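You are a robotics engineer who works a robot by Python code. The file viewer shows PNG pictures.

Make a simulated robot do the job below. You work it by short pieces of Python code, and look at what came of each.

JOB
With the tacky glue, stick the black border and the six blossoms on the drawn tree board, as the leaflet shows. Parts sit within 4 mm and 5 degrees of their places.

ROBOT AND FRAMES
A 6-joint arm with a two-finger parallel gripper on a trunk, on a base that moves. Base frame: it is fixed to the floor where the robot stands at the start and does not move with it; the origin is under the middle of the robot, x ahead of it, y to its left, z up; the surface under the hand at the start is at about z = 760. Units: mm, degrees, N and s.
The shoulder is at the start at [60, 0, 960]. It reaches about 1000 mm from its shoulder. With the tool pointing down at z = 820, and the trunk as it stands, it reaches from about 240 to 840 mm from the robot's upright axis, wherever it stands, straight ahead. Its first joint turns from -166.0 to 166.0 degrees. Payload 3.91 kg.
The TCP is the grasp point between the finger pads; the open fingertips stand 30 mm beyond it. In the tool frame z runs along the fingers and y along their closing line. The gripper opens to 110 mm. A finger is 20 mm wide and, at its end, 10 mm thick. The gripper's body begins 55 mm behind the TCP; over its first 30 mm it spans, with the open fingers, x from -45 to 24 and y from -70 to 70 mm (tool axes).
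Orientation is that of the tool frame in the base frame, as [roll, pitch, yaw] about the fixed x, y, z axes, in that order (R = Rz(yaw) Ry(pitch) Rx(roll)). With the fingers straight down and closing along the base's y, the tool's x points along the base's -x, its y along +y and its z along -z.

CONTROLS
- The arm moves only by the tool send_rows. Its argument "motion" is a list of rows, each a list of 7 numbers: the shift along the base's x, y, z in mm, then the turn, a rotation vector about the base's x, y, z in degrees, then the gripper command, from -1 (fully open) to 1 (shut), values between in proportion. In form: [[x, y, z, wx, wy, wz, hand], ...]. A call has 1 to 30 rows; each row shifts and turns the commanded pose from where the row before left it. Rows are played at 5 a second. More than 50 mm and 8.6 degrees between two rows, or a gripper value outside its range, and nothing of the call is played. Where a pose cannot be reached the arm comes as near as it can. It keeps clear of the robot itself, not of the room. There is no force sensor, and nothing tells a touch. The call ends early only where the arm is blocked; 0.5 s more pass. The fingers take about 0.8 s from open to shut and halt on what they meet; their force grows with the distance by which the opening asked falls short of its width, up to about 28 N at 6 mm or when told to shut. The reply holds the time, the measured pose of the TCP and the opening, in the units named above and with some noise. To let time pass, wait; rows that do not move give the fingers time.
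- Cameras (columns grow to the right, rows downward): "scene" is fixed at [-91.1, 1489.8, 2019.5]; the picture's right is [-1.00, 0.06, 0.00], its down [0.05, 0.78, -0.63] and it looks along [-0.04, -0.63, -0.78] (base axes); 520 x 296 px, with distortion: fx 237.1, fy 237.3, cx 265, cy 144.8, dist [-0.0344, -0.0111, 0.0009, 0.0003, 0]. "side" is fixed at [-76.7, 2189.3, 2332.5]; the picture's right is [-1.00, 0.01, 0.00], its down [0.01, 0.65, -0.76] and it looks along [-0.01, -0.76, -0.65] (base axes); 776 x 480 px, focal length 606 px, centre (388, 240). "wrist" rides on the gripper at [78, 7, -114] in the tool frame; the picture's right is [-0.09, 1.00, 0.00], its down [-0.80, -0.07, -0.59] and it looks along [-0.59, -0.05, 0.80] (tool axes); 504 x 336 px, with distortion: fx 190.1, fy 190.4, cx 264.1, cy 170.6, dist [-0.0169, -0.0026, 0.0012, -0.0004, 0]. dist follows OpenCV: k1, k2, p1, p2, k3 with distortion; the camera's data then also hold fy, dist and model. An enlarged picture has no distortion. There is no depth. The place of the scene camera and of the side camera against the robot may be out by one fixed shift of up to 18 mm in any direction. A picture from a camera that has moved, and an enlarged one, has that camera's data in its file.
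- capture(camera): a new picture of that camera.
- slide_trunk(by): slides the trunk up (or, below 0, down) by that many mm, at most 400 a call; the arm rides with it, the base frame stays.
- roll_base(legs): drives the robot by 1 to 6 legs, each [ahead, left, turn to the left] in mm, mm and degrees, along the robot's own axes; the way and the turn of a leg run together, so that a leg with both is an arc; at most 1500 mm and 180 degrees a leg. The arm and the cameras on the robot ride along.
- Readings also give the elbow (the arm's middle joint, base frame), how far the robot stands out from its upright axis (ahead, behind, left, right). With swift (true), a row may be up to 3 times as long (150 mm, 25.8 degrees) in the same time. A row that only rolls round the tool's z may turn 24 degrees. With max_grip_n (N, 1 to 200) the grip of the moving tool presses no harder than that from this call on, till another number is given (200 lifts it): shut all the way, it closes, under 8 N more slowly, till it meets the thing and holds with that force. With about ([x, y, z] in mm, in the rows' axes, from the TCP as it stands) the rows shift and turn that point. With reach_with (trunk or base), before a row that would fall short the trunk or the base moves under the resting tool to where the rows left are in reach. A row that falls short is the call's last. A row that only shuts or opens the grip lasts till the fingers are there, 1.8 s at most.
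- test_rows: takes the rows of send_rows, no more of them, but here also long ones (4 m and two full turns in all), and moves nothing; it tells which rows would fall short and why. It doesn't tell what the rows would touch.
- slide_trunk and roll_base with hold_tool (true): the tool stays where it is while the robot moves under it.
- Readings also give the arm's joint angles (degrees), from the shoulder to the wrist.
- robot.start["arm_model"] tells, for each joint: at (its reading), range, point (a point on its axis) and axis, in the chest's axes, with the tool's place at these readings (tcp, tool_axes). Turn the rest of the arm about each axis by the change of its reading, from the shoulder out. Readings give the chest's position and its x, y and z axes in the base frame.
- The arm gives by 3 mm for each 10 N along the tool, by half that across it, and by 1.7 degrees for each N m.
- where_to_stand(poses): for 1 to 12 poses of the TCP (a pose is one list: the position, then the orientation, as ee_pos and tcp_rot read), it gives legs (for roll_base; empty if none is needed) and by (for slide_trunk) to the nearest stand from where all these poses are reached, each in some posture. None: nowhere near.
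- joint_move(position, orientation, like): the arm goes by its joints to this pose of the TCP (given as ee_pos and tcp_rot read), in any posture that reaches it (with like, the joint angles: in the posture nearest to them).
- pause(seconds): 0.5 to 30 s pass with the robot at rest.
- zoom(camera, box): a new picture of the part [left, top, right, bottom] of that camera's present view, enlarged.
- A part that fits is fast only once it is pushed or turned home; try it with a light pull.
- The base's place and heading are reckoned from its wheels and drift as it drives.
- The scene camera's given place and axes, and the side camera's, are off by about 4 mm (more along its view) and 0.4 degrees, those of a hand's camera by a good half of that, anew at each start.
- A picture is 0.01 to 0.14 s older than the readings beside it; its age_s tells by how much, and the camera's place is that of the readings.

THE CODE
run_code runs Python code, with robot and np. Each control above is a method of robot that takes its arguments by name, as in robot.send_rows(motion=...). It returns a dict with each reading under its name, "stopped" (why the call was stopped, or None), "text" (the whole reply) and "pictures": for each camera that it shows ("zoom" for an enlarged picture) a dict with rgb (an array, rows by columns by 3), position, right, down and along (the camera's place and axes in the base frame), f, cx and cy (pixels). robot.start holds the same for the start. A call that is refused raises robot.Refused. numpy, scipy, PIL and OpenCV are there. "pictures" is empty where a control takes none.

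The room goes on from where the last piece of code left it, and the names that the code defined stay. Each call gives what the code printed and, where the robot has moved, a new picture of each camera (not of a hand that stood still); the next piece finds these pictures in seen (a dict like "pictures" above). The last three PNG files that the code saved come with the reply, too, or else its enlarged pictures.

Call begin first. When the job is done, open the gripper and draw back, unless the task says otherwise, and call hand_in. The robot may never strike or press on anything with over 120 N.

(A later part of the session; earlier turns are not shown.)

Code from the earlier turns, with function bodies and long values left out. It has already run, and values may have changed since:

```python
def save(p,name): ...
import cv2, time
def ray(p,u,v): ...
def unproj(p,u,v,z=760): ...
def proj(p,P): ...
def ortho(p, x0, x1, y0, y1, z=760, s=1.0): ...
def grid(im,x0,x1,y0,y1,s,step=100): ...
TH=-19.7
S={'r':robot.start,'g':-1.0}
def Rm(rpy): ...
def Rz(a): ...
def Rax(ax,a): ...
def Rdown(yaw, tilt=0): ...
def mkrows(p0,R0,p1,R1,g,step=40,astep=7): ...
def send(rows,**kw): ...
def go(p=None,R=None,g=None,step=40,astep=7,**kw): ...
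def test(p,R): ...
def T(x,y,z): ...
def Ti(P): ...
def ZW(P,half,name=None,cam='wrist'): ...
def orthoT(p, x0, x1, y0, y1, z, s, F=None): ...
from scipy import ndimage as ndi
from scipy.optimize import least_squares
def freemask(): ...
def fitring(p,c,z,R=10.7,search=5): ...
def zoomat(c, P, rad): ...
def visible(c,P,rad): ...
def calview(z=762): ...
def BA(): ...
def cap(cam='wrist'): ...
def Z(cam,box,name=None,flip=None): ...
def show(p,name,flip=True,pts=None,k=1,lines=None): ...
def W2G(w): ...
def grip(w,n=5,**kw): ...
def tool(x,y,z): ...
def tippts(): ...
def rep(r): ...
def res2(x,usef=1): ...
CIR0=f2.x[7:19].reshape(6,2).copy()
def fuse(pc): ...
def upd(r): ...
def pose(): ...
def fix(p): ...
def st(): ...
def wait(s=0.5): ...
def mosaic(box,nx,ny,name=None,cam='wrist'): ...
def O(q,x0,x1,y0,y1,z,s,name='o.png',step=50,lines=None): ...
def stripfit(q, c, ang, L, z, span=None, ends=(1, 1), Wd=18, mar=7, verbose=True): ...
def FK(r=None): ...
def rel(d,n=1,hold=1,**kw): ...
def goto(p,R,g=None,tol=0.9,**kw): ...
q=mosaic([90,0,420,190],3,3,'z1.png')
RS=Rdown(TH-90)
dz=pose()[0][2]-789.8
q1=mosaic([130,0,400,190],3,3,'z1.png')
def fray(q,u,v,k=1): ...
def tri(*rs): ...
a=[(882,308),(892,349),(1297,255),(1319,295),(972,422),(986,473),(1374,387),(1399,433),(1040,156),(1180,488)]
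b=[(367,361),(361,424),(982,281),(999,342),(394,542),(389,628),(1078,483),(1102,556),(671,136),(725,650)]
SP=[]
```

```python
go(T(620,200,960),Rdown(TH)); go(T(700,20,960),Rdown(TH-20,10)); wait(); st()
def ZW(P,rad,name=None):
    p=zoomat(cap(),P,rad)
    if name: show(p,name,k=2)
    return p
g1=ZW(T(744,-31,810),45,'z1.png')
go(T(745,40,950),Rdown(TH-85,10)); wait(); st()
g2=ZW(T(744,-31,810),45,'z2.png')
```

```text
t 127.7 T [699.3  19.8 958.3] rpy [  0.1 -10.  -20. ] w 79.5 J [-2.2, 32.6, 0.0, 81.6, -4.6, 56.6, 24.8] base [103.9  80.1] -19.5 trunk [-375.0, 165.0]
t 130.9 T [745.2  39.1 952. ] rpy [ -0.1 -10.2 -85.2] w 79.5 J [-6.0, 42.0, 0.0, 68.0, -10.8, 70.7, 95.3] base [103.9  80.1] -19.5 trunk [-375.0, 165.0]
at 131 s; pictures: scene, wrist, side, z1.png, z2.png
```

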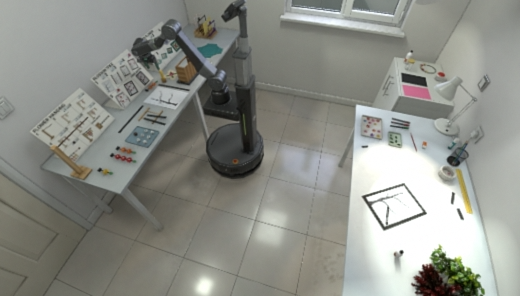

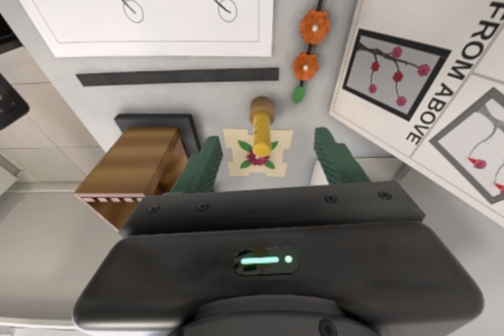

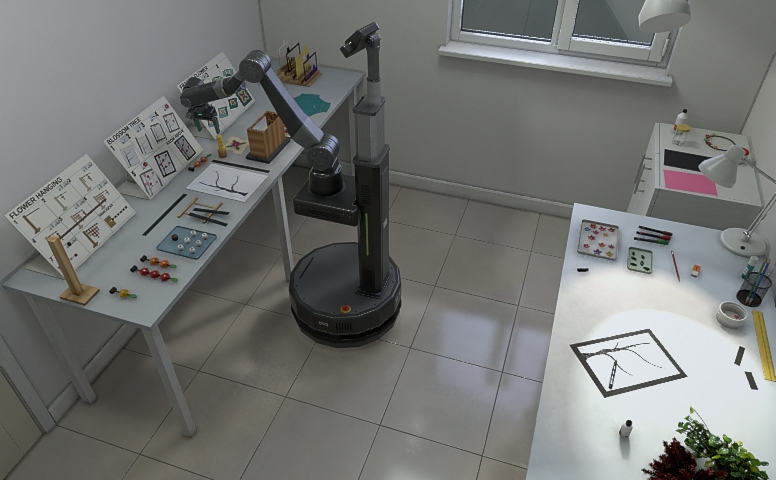

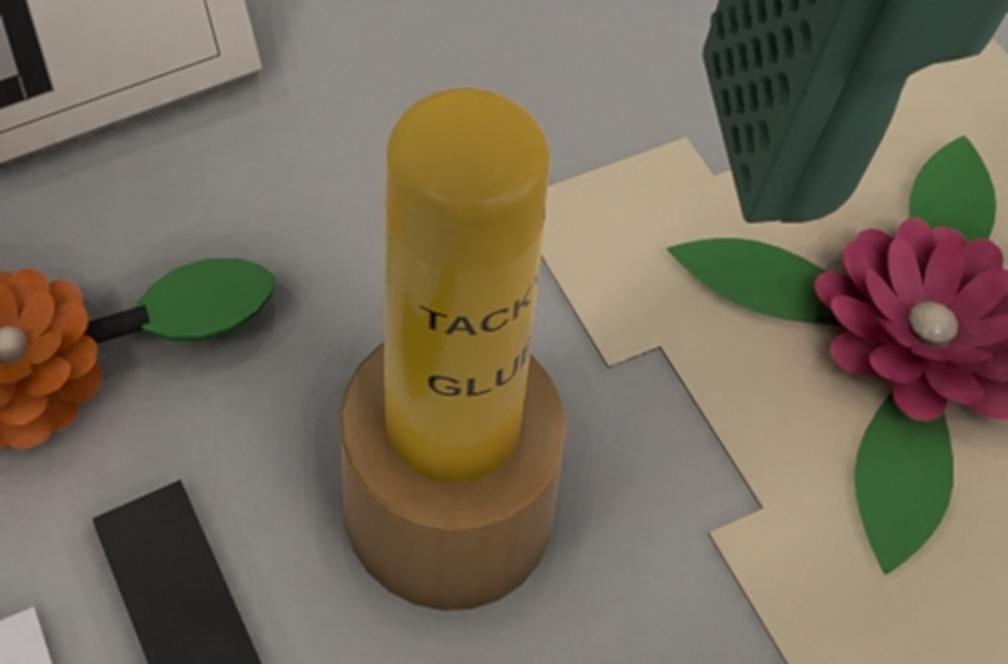

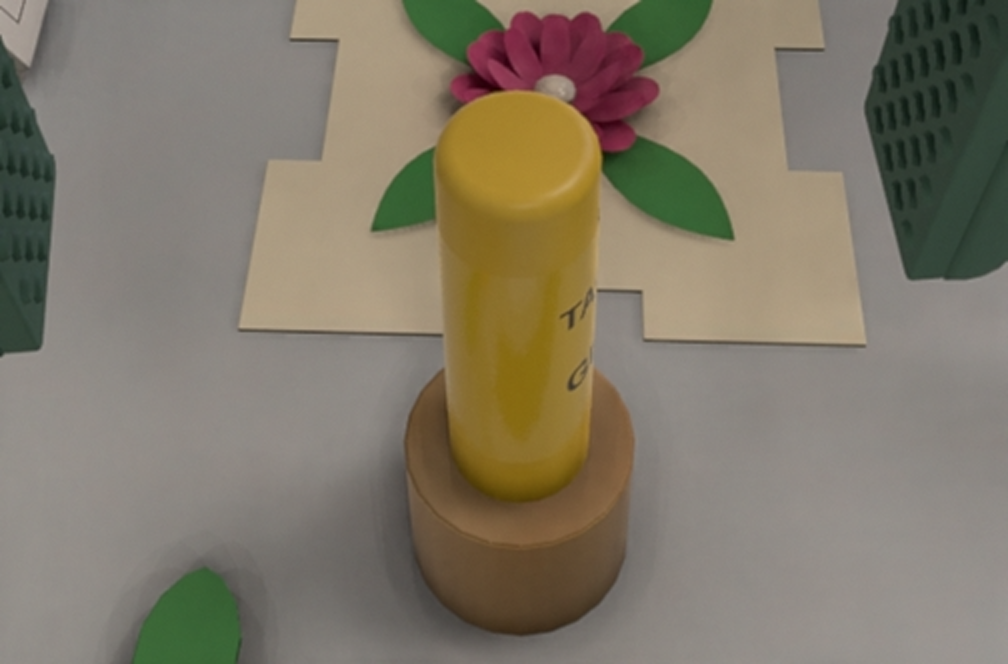

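```python
Pt,e=tri(fray(g1,468,143,2),fray(g2,518,148,2)); print(Ti(Pt),e)
Ph,e=tri(fray(g1,453,425,2),fray(g2,519,443,2)); print(Ti(Ph),e)
def circ(P,r,R=np.eye(3)): 
    a=np.radians(np.arange(0,361,10)); return [np.array(P)+R@np.array([r*np.cos(t),r*np.sin(t),0]) for t in a]
d=np.linalg.norm(Pt-g2['position']); print('dia',(602-435)/2/g2['f']*((Pt-g2['position'])@g2['along']),'holder',(634-405)/2/g2['f']*((Ph-g2['position'])@g2['along']))
L=[circ(Pt-[0,0,2],12),circ(Ph,20),circ([Ph[0],Ph[1],760],20)]
show(g1,'z1.png',k=2,lines=L); show(g2,'z2.png',k=2,lines=L)
```

```text
[741.02697937 -20.31439409 870.0009434 ] 0.027101899821580743
[741.10307332 -20.65151332 791.24177346] 0.334993420570714
dia 23.527551151953585 holder 39.58892645782511
at 131 s; pictures: z1.png, z2.png
```

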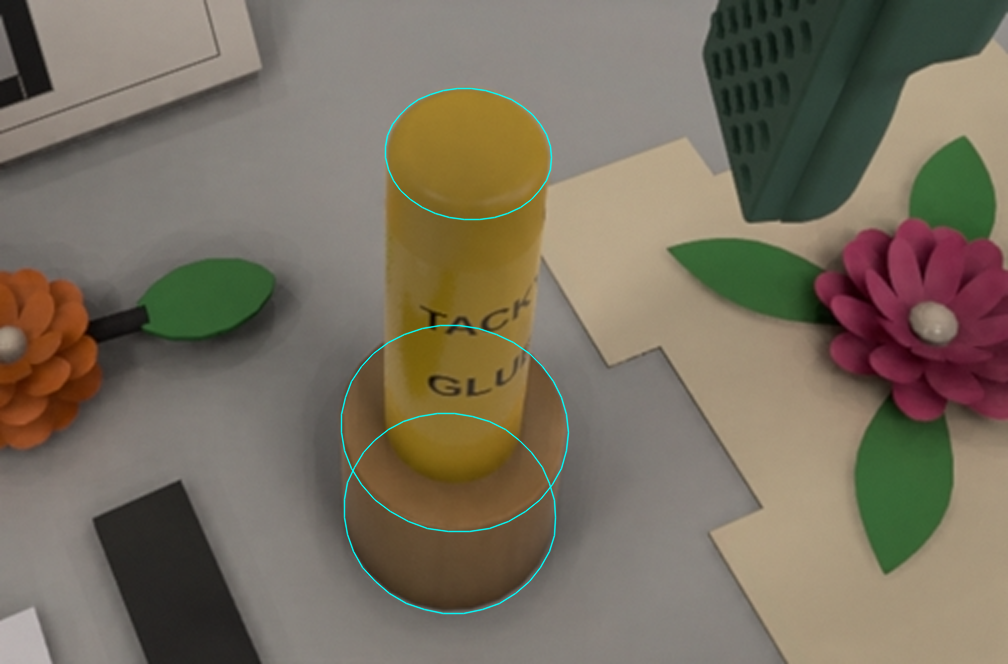

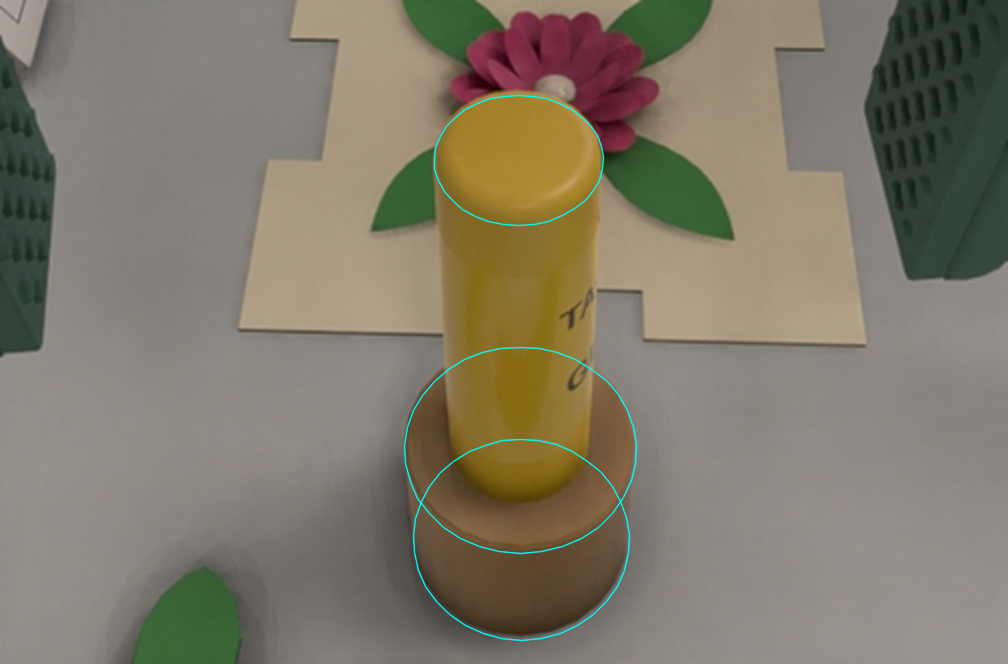

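```python
ZB=762.5
def sampT(q,P2,z):
    P=np.concatenate([P2,np.full(P2.shape[:-1]+(1,),float(z))],-1)@Rz(TH).T
    uv=proj(q,P).astype(np.float32); return cv2.remap(q['rgb'],uv[...,0],uv[...,1],cv2.INTER_LINEAR).astype(np.float32).mean(2)
def R2(a): a=np.radians(a); return np.array([[np.cos(a),-np.sin(a)],[np.sin(a),np.cos(a)]])
def linepts(q,c,ang,axis,off,rng,z,kind='line',mar=4):
    # points (table frame) on a line of the board: axis 0 -> runs along board x at y=off
    a=np.arange(rng[0],rng[1],3.); b=np.arange(-mar,mar,0.1)+off; B,A=np.meshgrid(b,a)
    L=np.stack([A,B],-1) if axis==0 else np.stack([B,A],-1)
    im=ndi.gaussian_filter1d(sampT(q,L@R2(ang).T+c,z),2,axis=1)
    if kind=='line': k=im.argmin(1); ok=(np.median(im,1)-im.min(1)>8)&(im.min(1)>30)
    else: g=np.gradient(im,axis=1)*np.sign(off); k=g.argmin(1); ok=(g.min(1)<-0.5)&(im.min(1)>30)
    ok&=(k>2)&(k<len(b)-3)
    return (L[np.arange(len(a)),k]@R2(ang).T+c)[ok]
def fitrect(q,c,ang,hx,hy,z,kind,mar=4):
    Ls=[linepts(q,c,ang,0,hy,(-hx+5,hx-5),z,kind,mar),linepts(q,c,ang,0,-hy,(-hx+5,hx-5),z,kind,mar),linepts(q,c,ang,1,hx,(-hy+5,hy-5),z,kind,mar),linepts(q,c,ang,1,-hx,(-hy+5,hy-5),z,kind,mar)]
    def rs(x):
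        l=[(P-x[:2])@R2(x[2]) for P in Ls]
        return np.concatenate([l[0][:,1]-x[4],l[1][:,1]+x[4],l[2][:,0]-x[3],l[3][:,0]+x[3]])
    ft=least_squares(rs,[*c,ang,hx,hy],loss='soft_l1',f_scale=0.1); print(kind,np.round(ft.x,2),[len(l) for l in Ls],np.round(np.median(np.abs(ft.fun)),2)); return ft.x
go(T(640,130,990),Rdown(TH,0),g=-1); goto(T(585,165,990),Rdown(TH,0)); st()
qb=mosaic([170,0,350,190],3,4,'z1.png')
x=fitrect(qb,np.array([606,165.]),-1,130.5,87,ZB,'line',7); x=fitrect(qb,x[:2],x[2],x[3],x[4],ZB,'line',2)
xo=fitrect(qb,x[:2],x[2],148.5,105,ZB,'edge',3)
BC,BA_=x[:2].copy(),x[2]
cm=[]
for cc in CIR0:
    fr=fitring(qb,cc,ZB,search=8); cm.append((fr[0]-BC)@R2(BA_)); print(np.round(fr[0],1),np.round(cm[-1],2),round(fr[1],2))
CB=np.array(cm)
```

```text
t 138.0 T [583.3 165.3 991. ] rpy [-0.  -0.1  0.2] w 110.2 J [-20.3, 21.5, 0.0, 90.6, 0.0, 67.9, 20.5] base [103.9  80.1] -19.5 trunk [-375.0, 165.0]
line [607.69 165.11  -0.84 131.04  87.61] [84, 84, 55, 5] 0.04
line [607.68 165.1   -0.84 131.06  87.61] [85, 85, 56, 38] 0.02
edge [606.97 165.21  -0.84 148.95 104.73] [90, 95, 67, 0] 0.03
[718.2 208.6] [109.86  45.07] 10.69
[701.5 107.4] [ 94.63 -56.31] 10.68
[657.  171.3] [49.27  6.88] 10.68
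[622.5 233. ] [13.82 68.07] 10.69
[589.9 108.5] [-16.97 -56.87] 10.66
[569.6 177.8] [-38.22  12.11] 10.68
at 138 s; pictures: scene, wrist, side, z1.png
```

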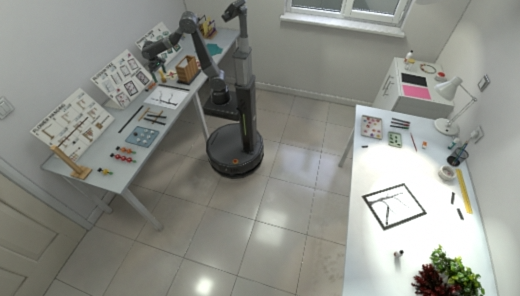

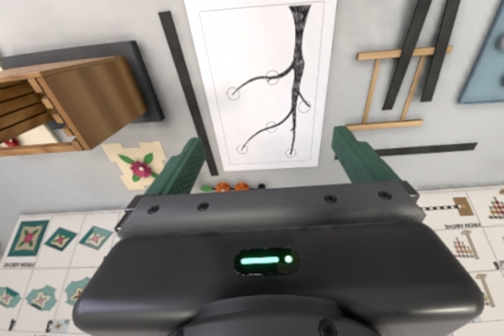

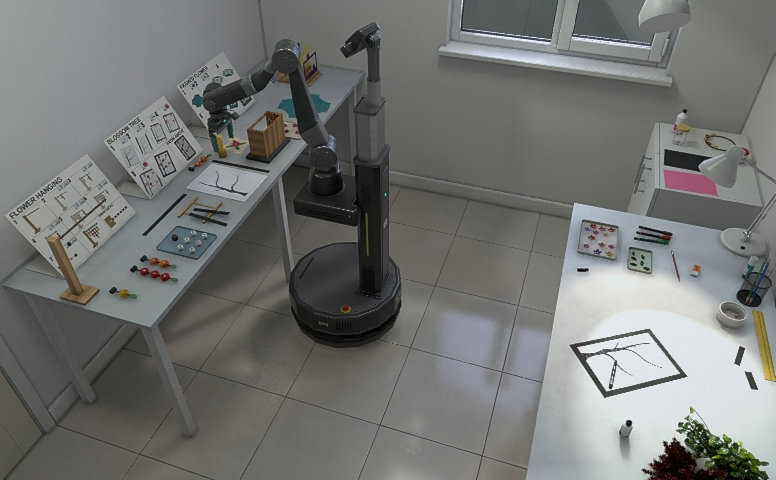

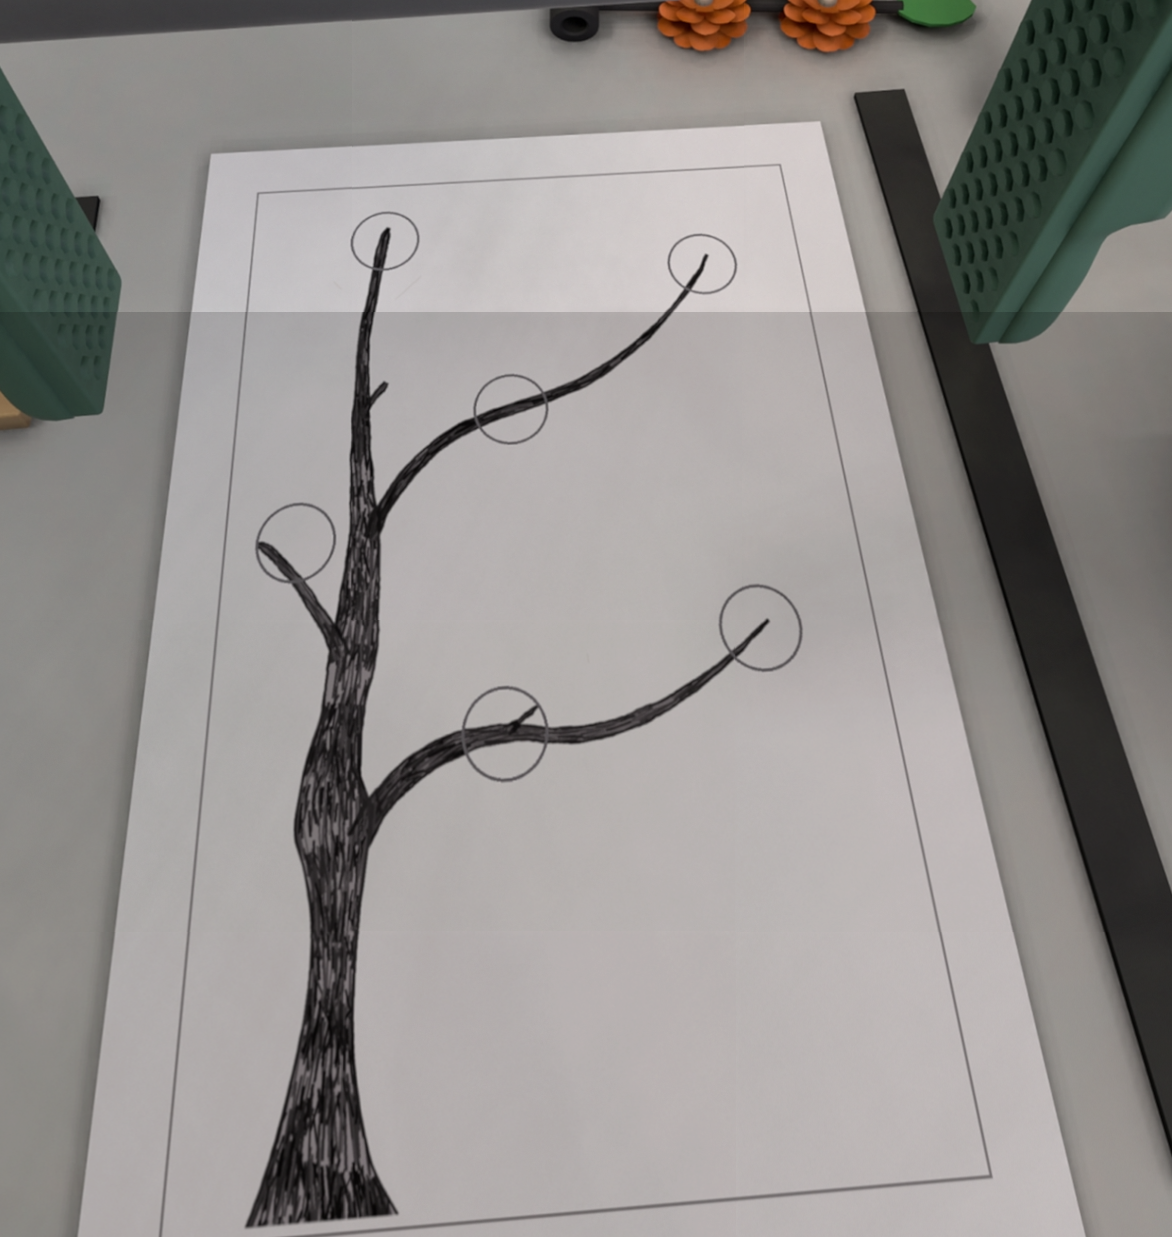

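```python
CB=CB/1.0015
def B(x,y,z): 
    p=BC+R2(BA_)@np.array([x,y],float); return T(p[0],p[1],z)
GL=np.array([741.1,-20.5]); RG=Rdown(TH)
goto(T(*GL,930),RG,g=W2G(50)); st()
goto(T(*GL,845),RG,step=20); st()
p=Z('wrist',[205,90,325,190]); show(p,'z1.png',k=2,lines=[circ(T(*GL,792),19.6),circ(T(*GL,868),12)])
grip(0,10,max_grip_n=6); st()
p=Z('wrist',[205,90,325,190]); show(p,'z2.png',k=2)
```

```text
t 142.1 T [741.8 -21.1 929.9] rpy [ 0.3 -0.  -0. ] w 50.1 J [3.5, 43.6, 0.0, 66.3, 0.2, 70.0, -3.2] base [103.9  80.1] -19.5 trunk [-375.0, 165.0]
t 144.0 T [740.9 -19.9 844.8] rpy [ 0.3 -0.   0. ] w 50.1 J [3.4, 49.6, 0.0, 70.8, 0.2, 59.5, -3.1] base [103.9  80.1] -19.5 trunk [-375.0, 165.0]
t 151.5 T [740.3 -19.4 844.9] rpy [ 0.1 -0.  -0. ] w 23.8 J [3.3, 49.7, 0.0, 70.7, 0.0, 59.5, -2.9] base [103.9  80.1] -19.5 trunk [-375.0, 165.0]
at 151 s; pictures: scene, wrist, side, z1.png, z2.png
```

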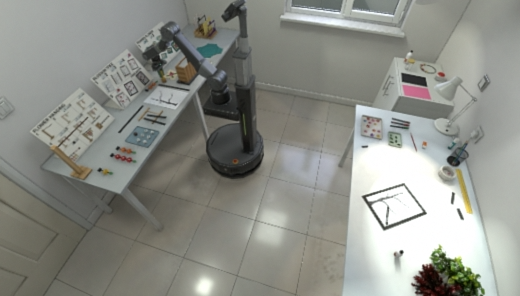

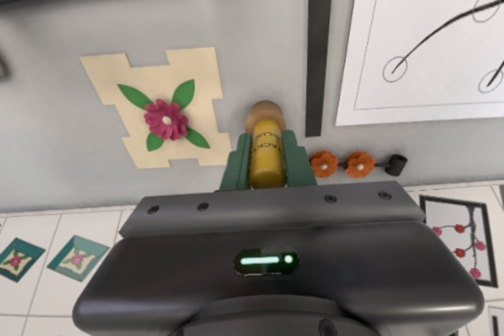

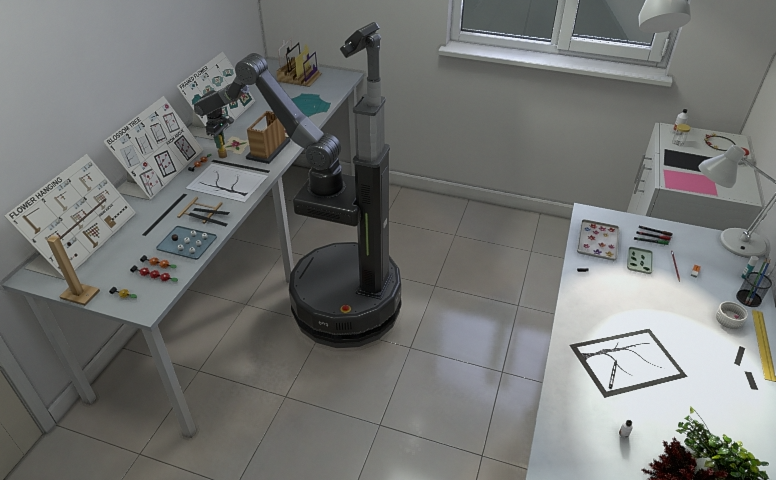

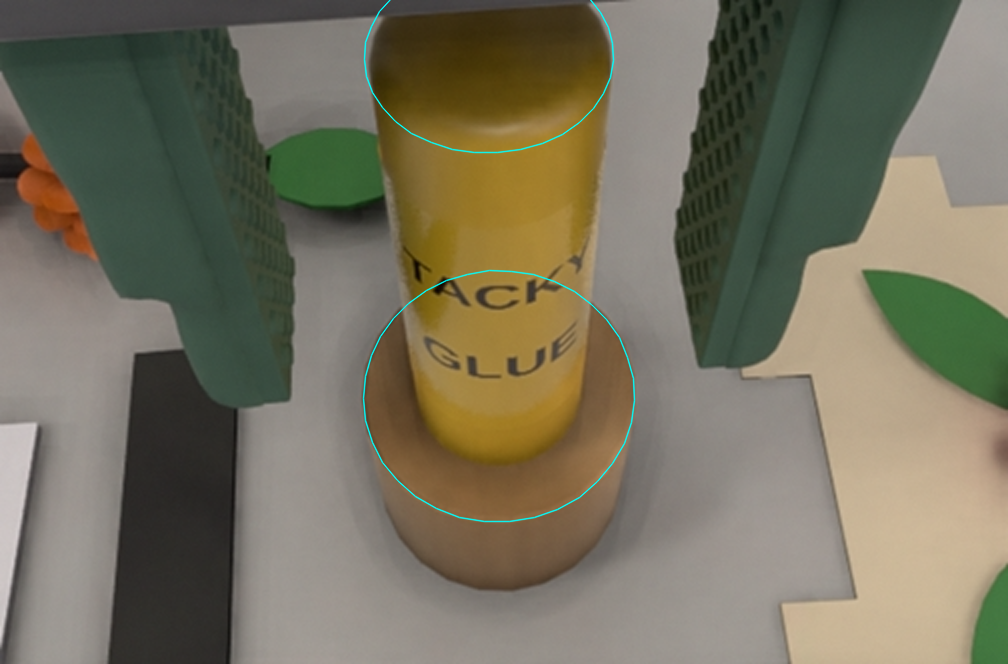

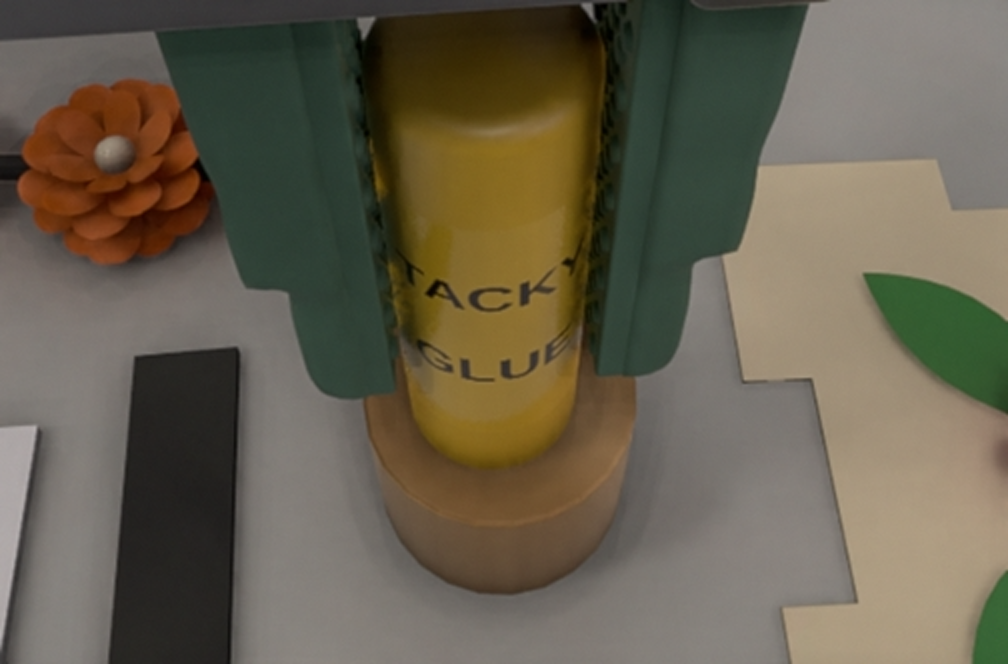

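```python
GP=pose()
def SZ(P,half,name,cam='side'):
    c=cap(cam); u,v=proj(c,P); return Z(cam,[u-half*1.6,v-half,u+half*1.6,v+half],name)
rel([0,0,15],n=3); st()
p=Z('wrist',[225,90,305,150]); show(p,'z1.png',k=2)
rel([0,0,45],n=5); st()
p=Z('wrist',[225,80,305,140]); show(p,'z2.png',k=2)
SZ(tool(0,0,70),40,'z3.png')
```

```text
t 152.5 T [740.9 -19.7 859.2] rpy [ 0.3 -0.1 -0. ] w 23.8 J [3.4, 48.5, 0.0, 70.2, 0.2, 61.2, -3.1] base [103.9  80.1] -19.5 trunk [-375.0, 165.0]
t 154.0 T [740.2 -19.5 905.1] rpy [ 0.3 -0.   0. ] w 23.8 J [3.4, 45.0, 0.0, 68.1, 0.2, 66.7, -3.1] base [103.9  80.1] -19.5 trunk [-375.0, 165.0]
at 154 s; pictures: scene, wrist, side, z1.png, z2.png, z3.png
```

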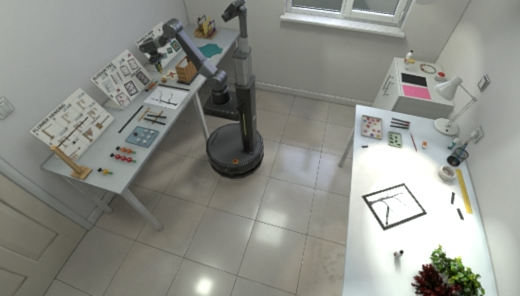

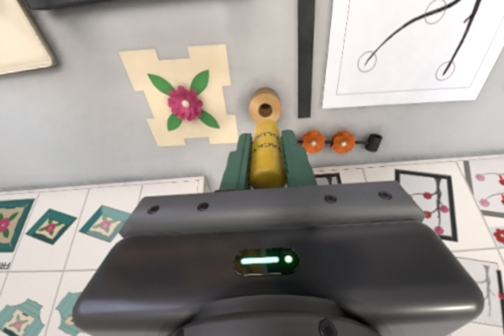

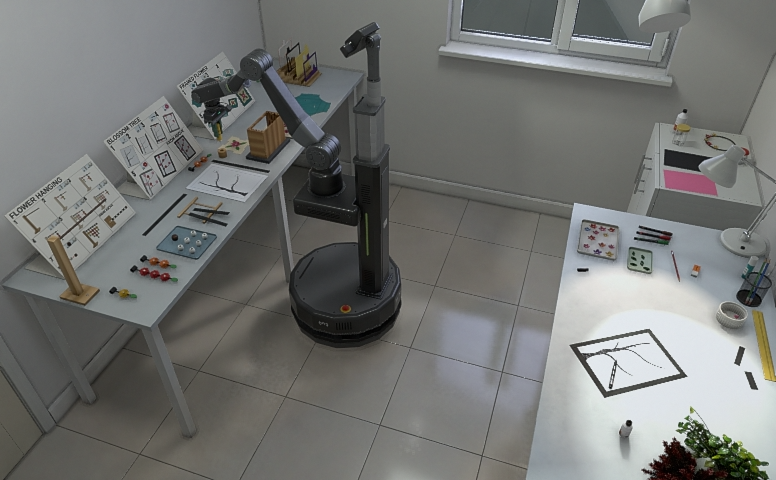

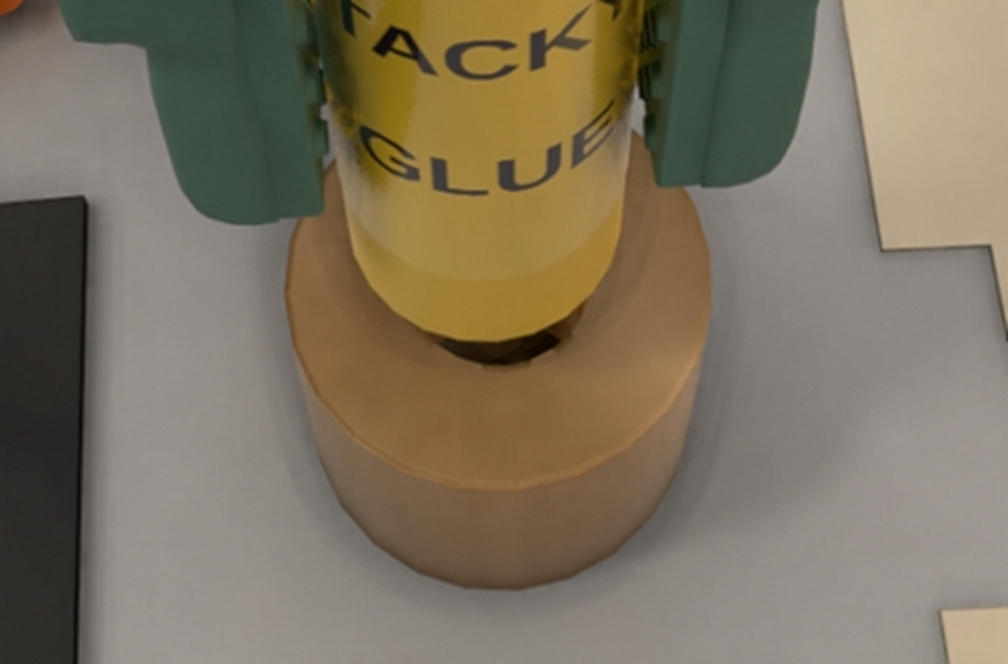

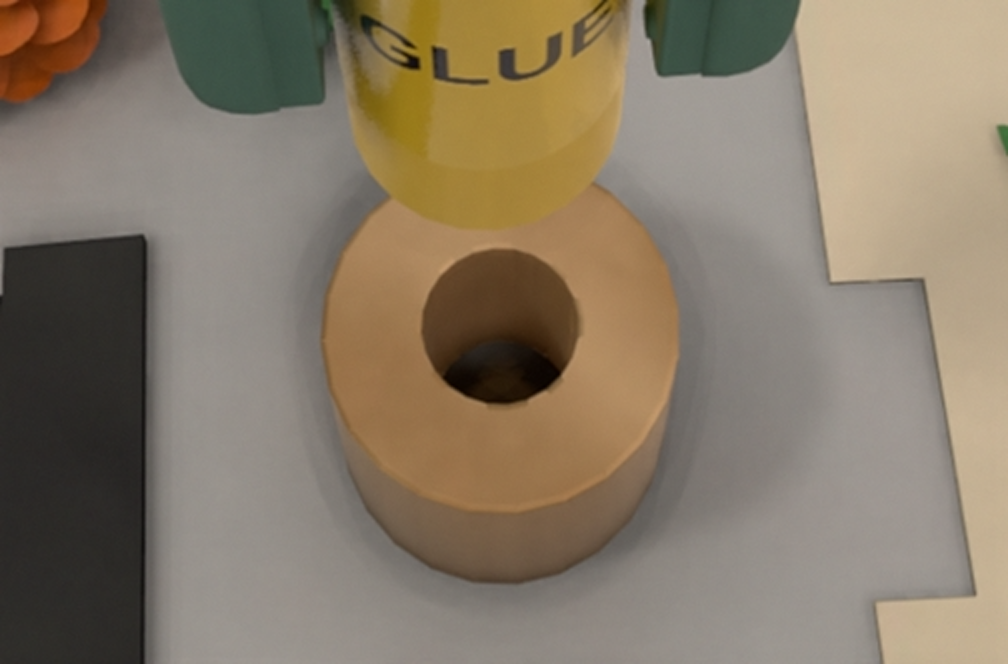

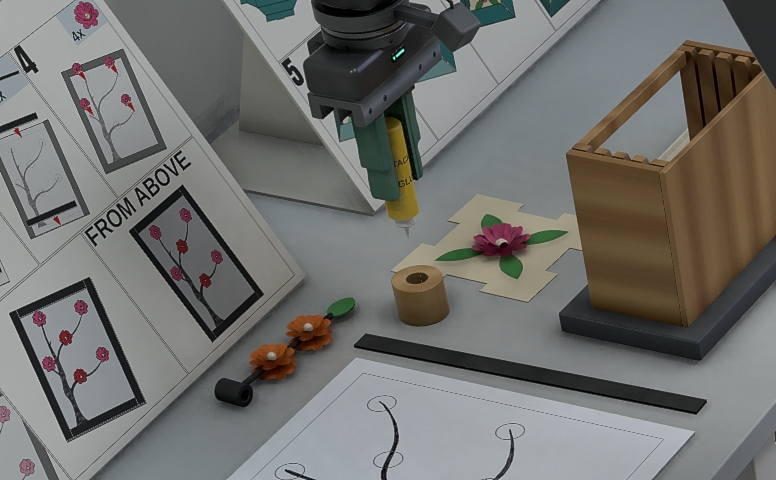

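```python
ps=SZ(tool(0,0,80),24,None); print(ps['f']/605.5)
L=[circ(T(*GL,792),19.6),circ(T(*GL,760),19.6),circ(tool(0,0,53),12)]
im=ps['rgb']; 
show(ps,'z1.png',flip=False,k=2,lines=L,pts=[tool(0,0,z) for z in (70,80,90)])
show(ps,'z2.png',flip=False,k=2)
print([proj(ps,tool(0,0,z))*2 for z in (70,80,90)],proj(ps,T(*GL,792))*2)
```

```text
9.999834847233691
[array([775.19929218, 434.30372777]), array([782.87388791, 471.23813437]), array([790.51365107, 508.00490735])] [808.21786044 588.17727507]
at 154 s; pictures: z1.png, z2.png
```

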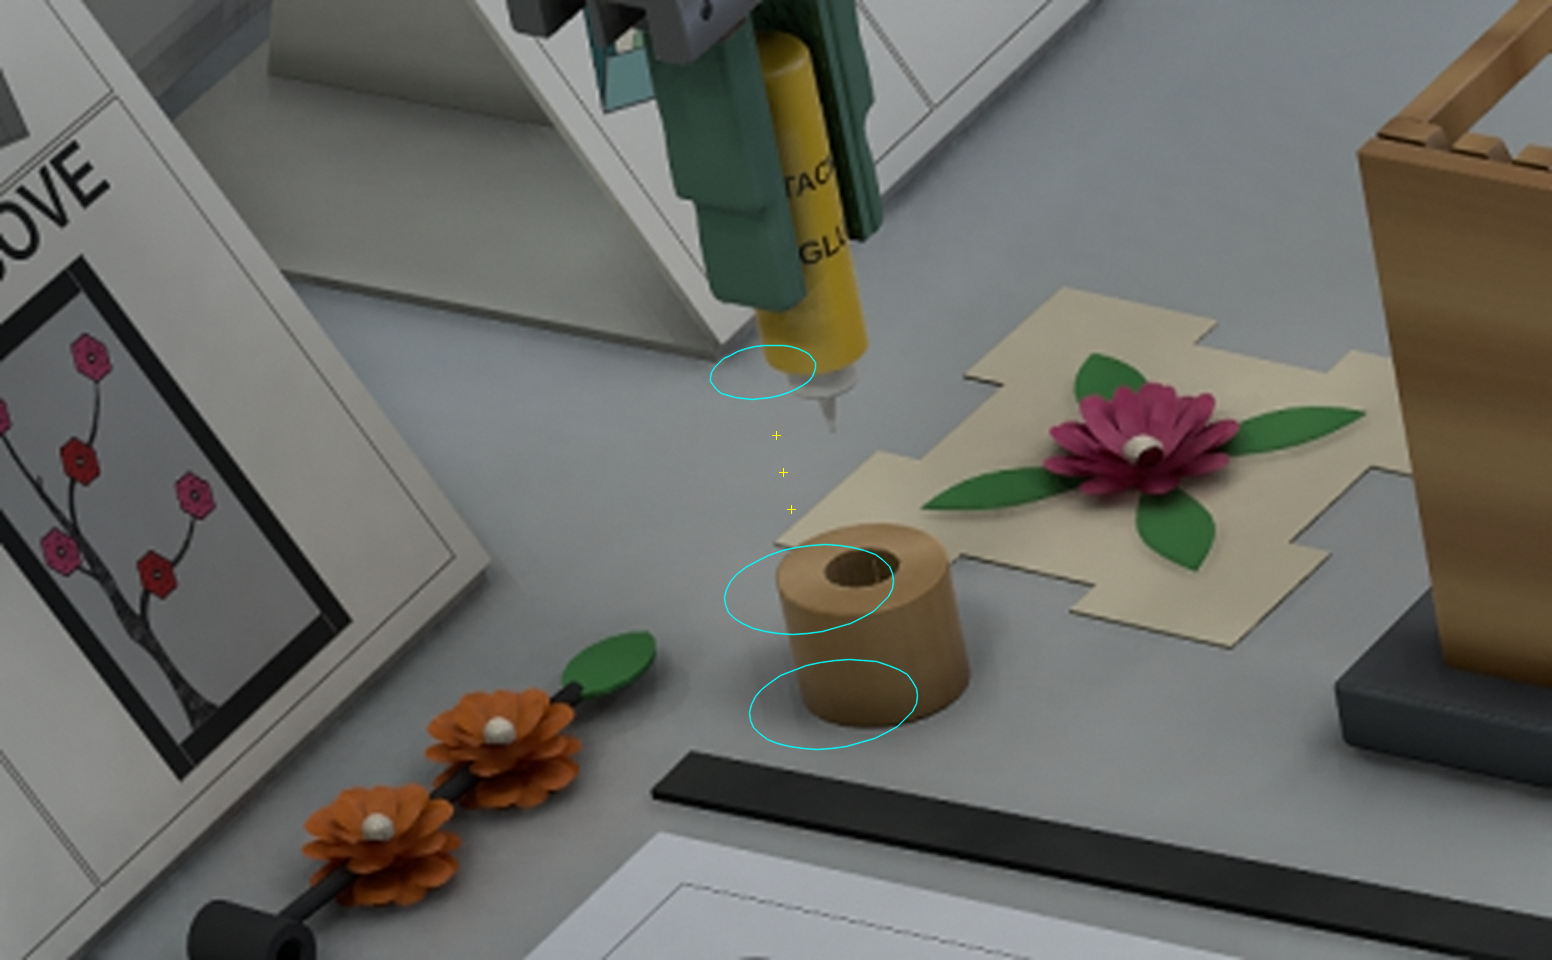

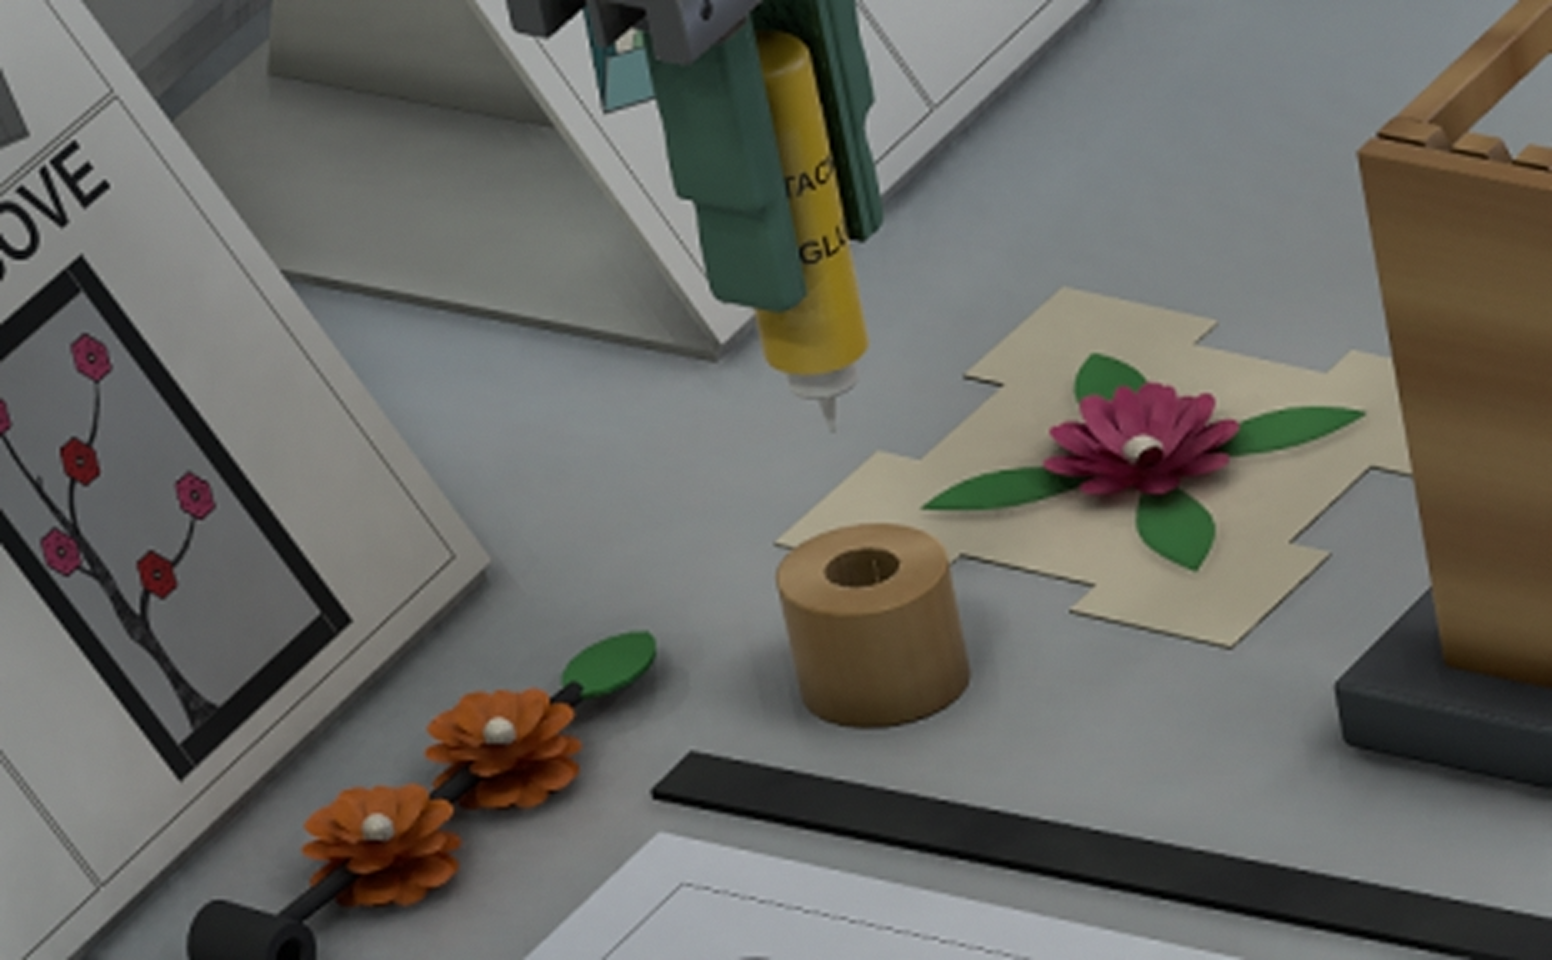

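```python
go(T(660,70,960),Rdown(TH)); wait(); st()
b1=mosaic([60,0,300,160],2,2,'z1.png')
go(T(570,90,960),Rdown(TH-30)); wait(); st()
b2=mosaic([60,30,300,190],2,2,'z2.png')
```

```text
t 155.8 T [660.4  69.4 960. ] rpy [-0.2 -0.1  0. ] w 23.8 J [-6.6, 31.4, 0.0, 81.7, -0.3, 66.8, 7.1] base [103.9  80.1] -19.5 trunk [-375.0, 165.0]
t 157.8 T [569.8  90.3 960.3] rpy [ -0.1   0.  -30.1] w 23.8 J [-11.0, 21.1, 0.0, 96.9, -0.2, 62.0, 41.6] base [103.9  80.1] -19.5 trunk [-375.0, 165.0]
at 158 s; pictures: scene, wrist, side, z1.png, z2.png
```

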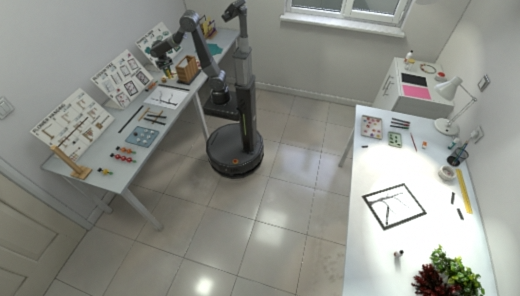

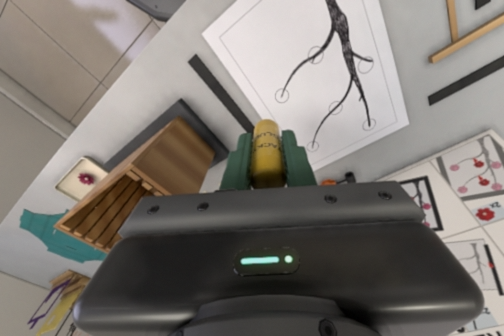

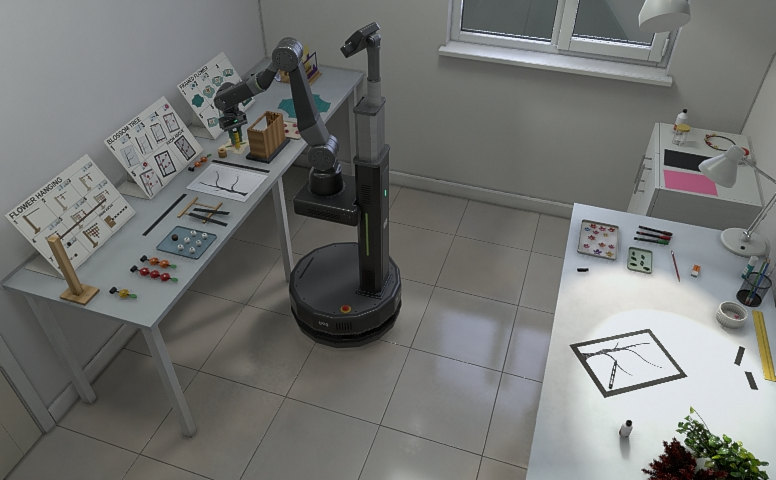

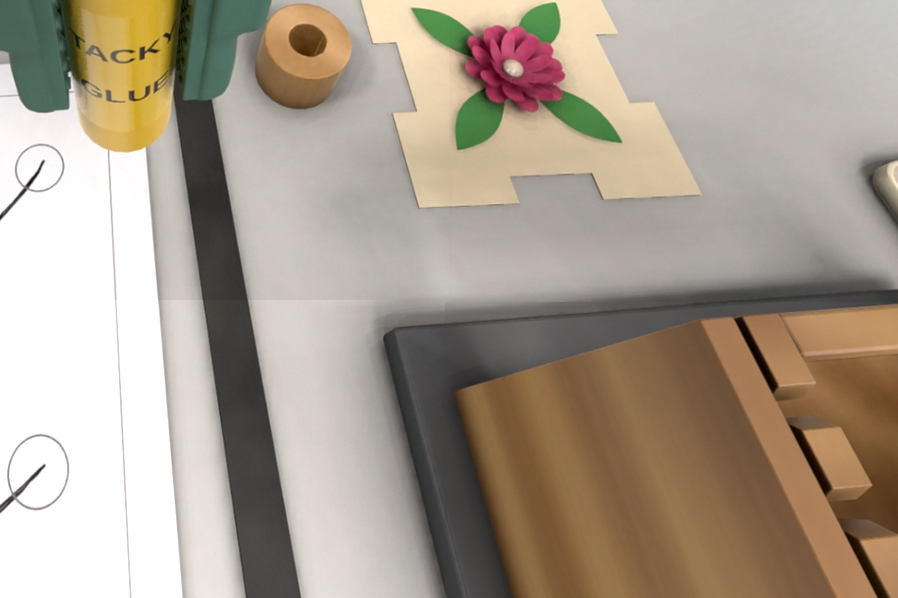

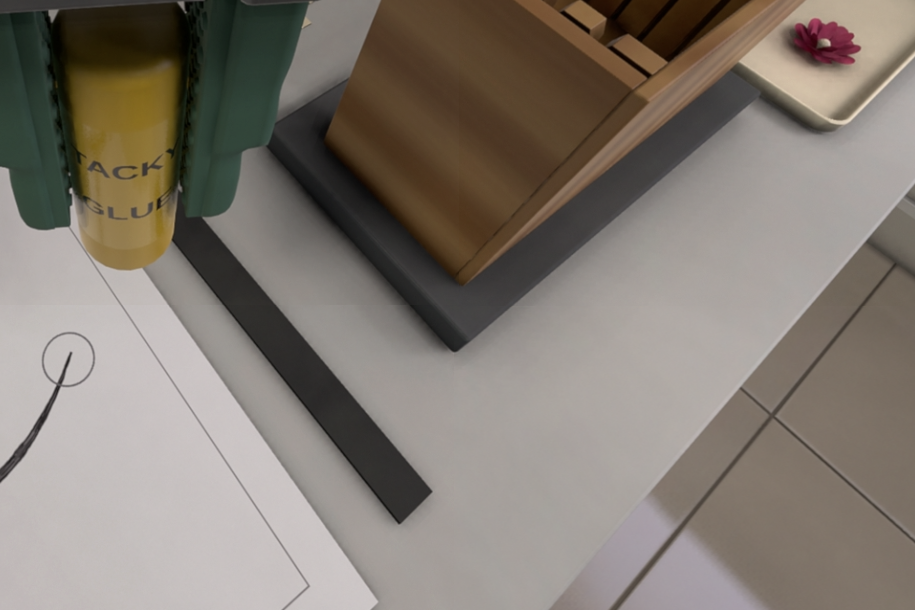

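```python
Pb,e=tri(fray(b1,456,392),fray(b2,327,139)); print('far bottom corner',Ti(Pb),e)
o,d=fray(b2,462,284); print('near bottom',Ti(o+d*(Pb[2]-o[2])/d[2]))
print('far top',Ti(tri(fray(b1,701,322),(Pb,np.array([0,0,1.])))[0]))
cA,aA=stripfit(b2,(619,33),0,297,762,span=[(-140,-40)],ends=(1,0))
TIP=75.5
goto(B(-125,-96,ZB+TIP+10),Rdown(TH),step=25); st()
SZ(tool(0,0,70),24,'z1.png')
```

```text
far bottom corner [599.50868959 -43.51062501 781.99514427] 0.3817088305358218
near bottom [515.91969191 -40.70119359 781.99514427]
far top [599.57990692 -43.5003574  916.60173953]
strip c [618.   31.9] ang 0.95 w 18.4 L None n 50 / 50
t 161.0 T [480.4  69.7 848.2] rpy [-0.1  0.1  0.1] w 23.8 J [-10.6, 24.9, 0.0, 118.2, -0.2, 36.9, 11.2] base [103.9  80.1] -19.5 trunk [-375.0, 165.0]
at 161 s; pictures: scene, wrist, side, z1.png
```

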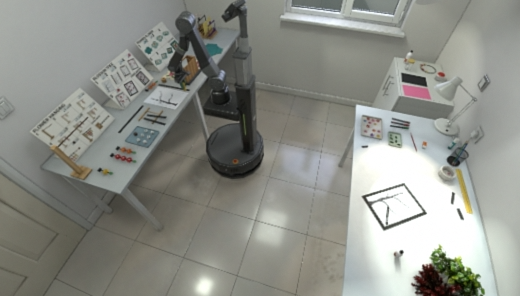

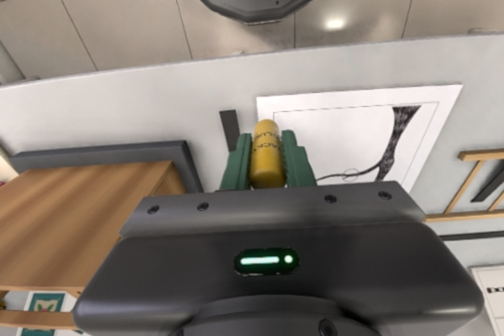

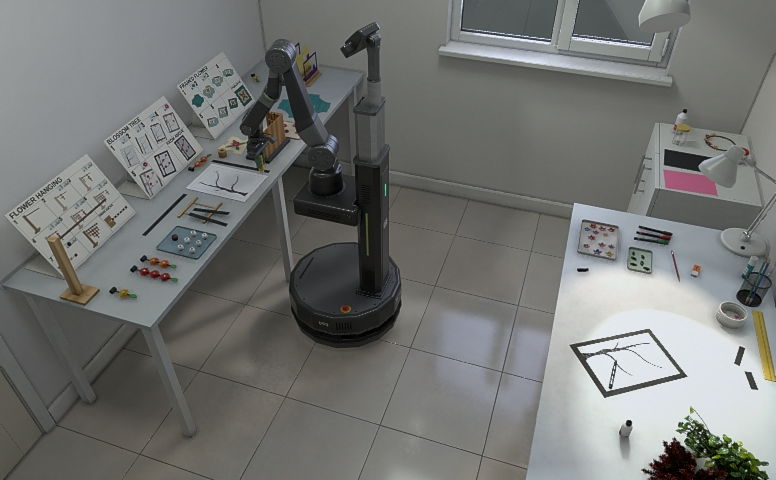

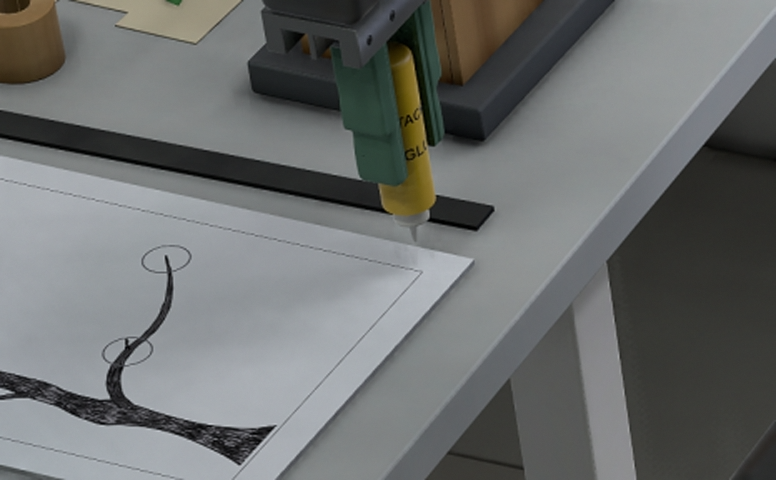

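```python
rel([0,0,-7],n=3); print(pose()[0][2],FK()[2]); SZ(tool(0,0,70),24,'z1.png')
for i in range(4):
    rel([0,0,-1]); print(i,np.round(pose()[0][2],1),np.round(FK()[2],1),S['r']['joint angles'],S['r']['tcp_rot'])
SZ(tool(0,0,70),24,'z2.png')
rel([0,0,8],n=2); rel(T(20,0,0),n=2); st()
p=Z('wrist',[225,80,305,140]); show(p,'z3.png',k=2)
```

```text
841.0698424744556 841.3582120472391
0 839.5 840.8 [-10.7, 26.1, 0.0, 118.5, -0.2, 35.4, 11.3] [-179.9, -0.1, 160.4]
1 839.7 840.0 [-10.8, 26.2, 0.0, 118.6, -0.2, 35.2, 11.4] [-179.9, 0.0, 160.4]
2 837.1 838.3 [-10.8, 26.5, 0.0, 118.6, -0.2, 35.0, 11.4] [-179.9, -0.1, 160.4]
3 838.6 838.4 [-10.8, 26.5, 0.0, 118.6, -0.2, 34.9, 11.3] [-179.9, -0.1, 160.4]
t 166.9 T [501.3  70.6 843.3] rpy [-0.1  0.1  0.1] w 23.8 J [-9.9, 27.3, 0.0, 115.1, -0.2, 37.7, 10.5] base [103.9  80.1] -19.5 trunk [-375.0, 165.0]
at 167 s; pictures: scene, wrist, side, z1.png, z2.png, z3.png
```

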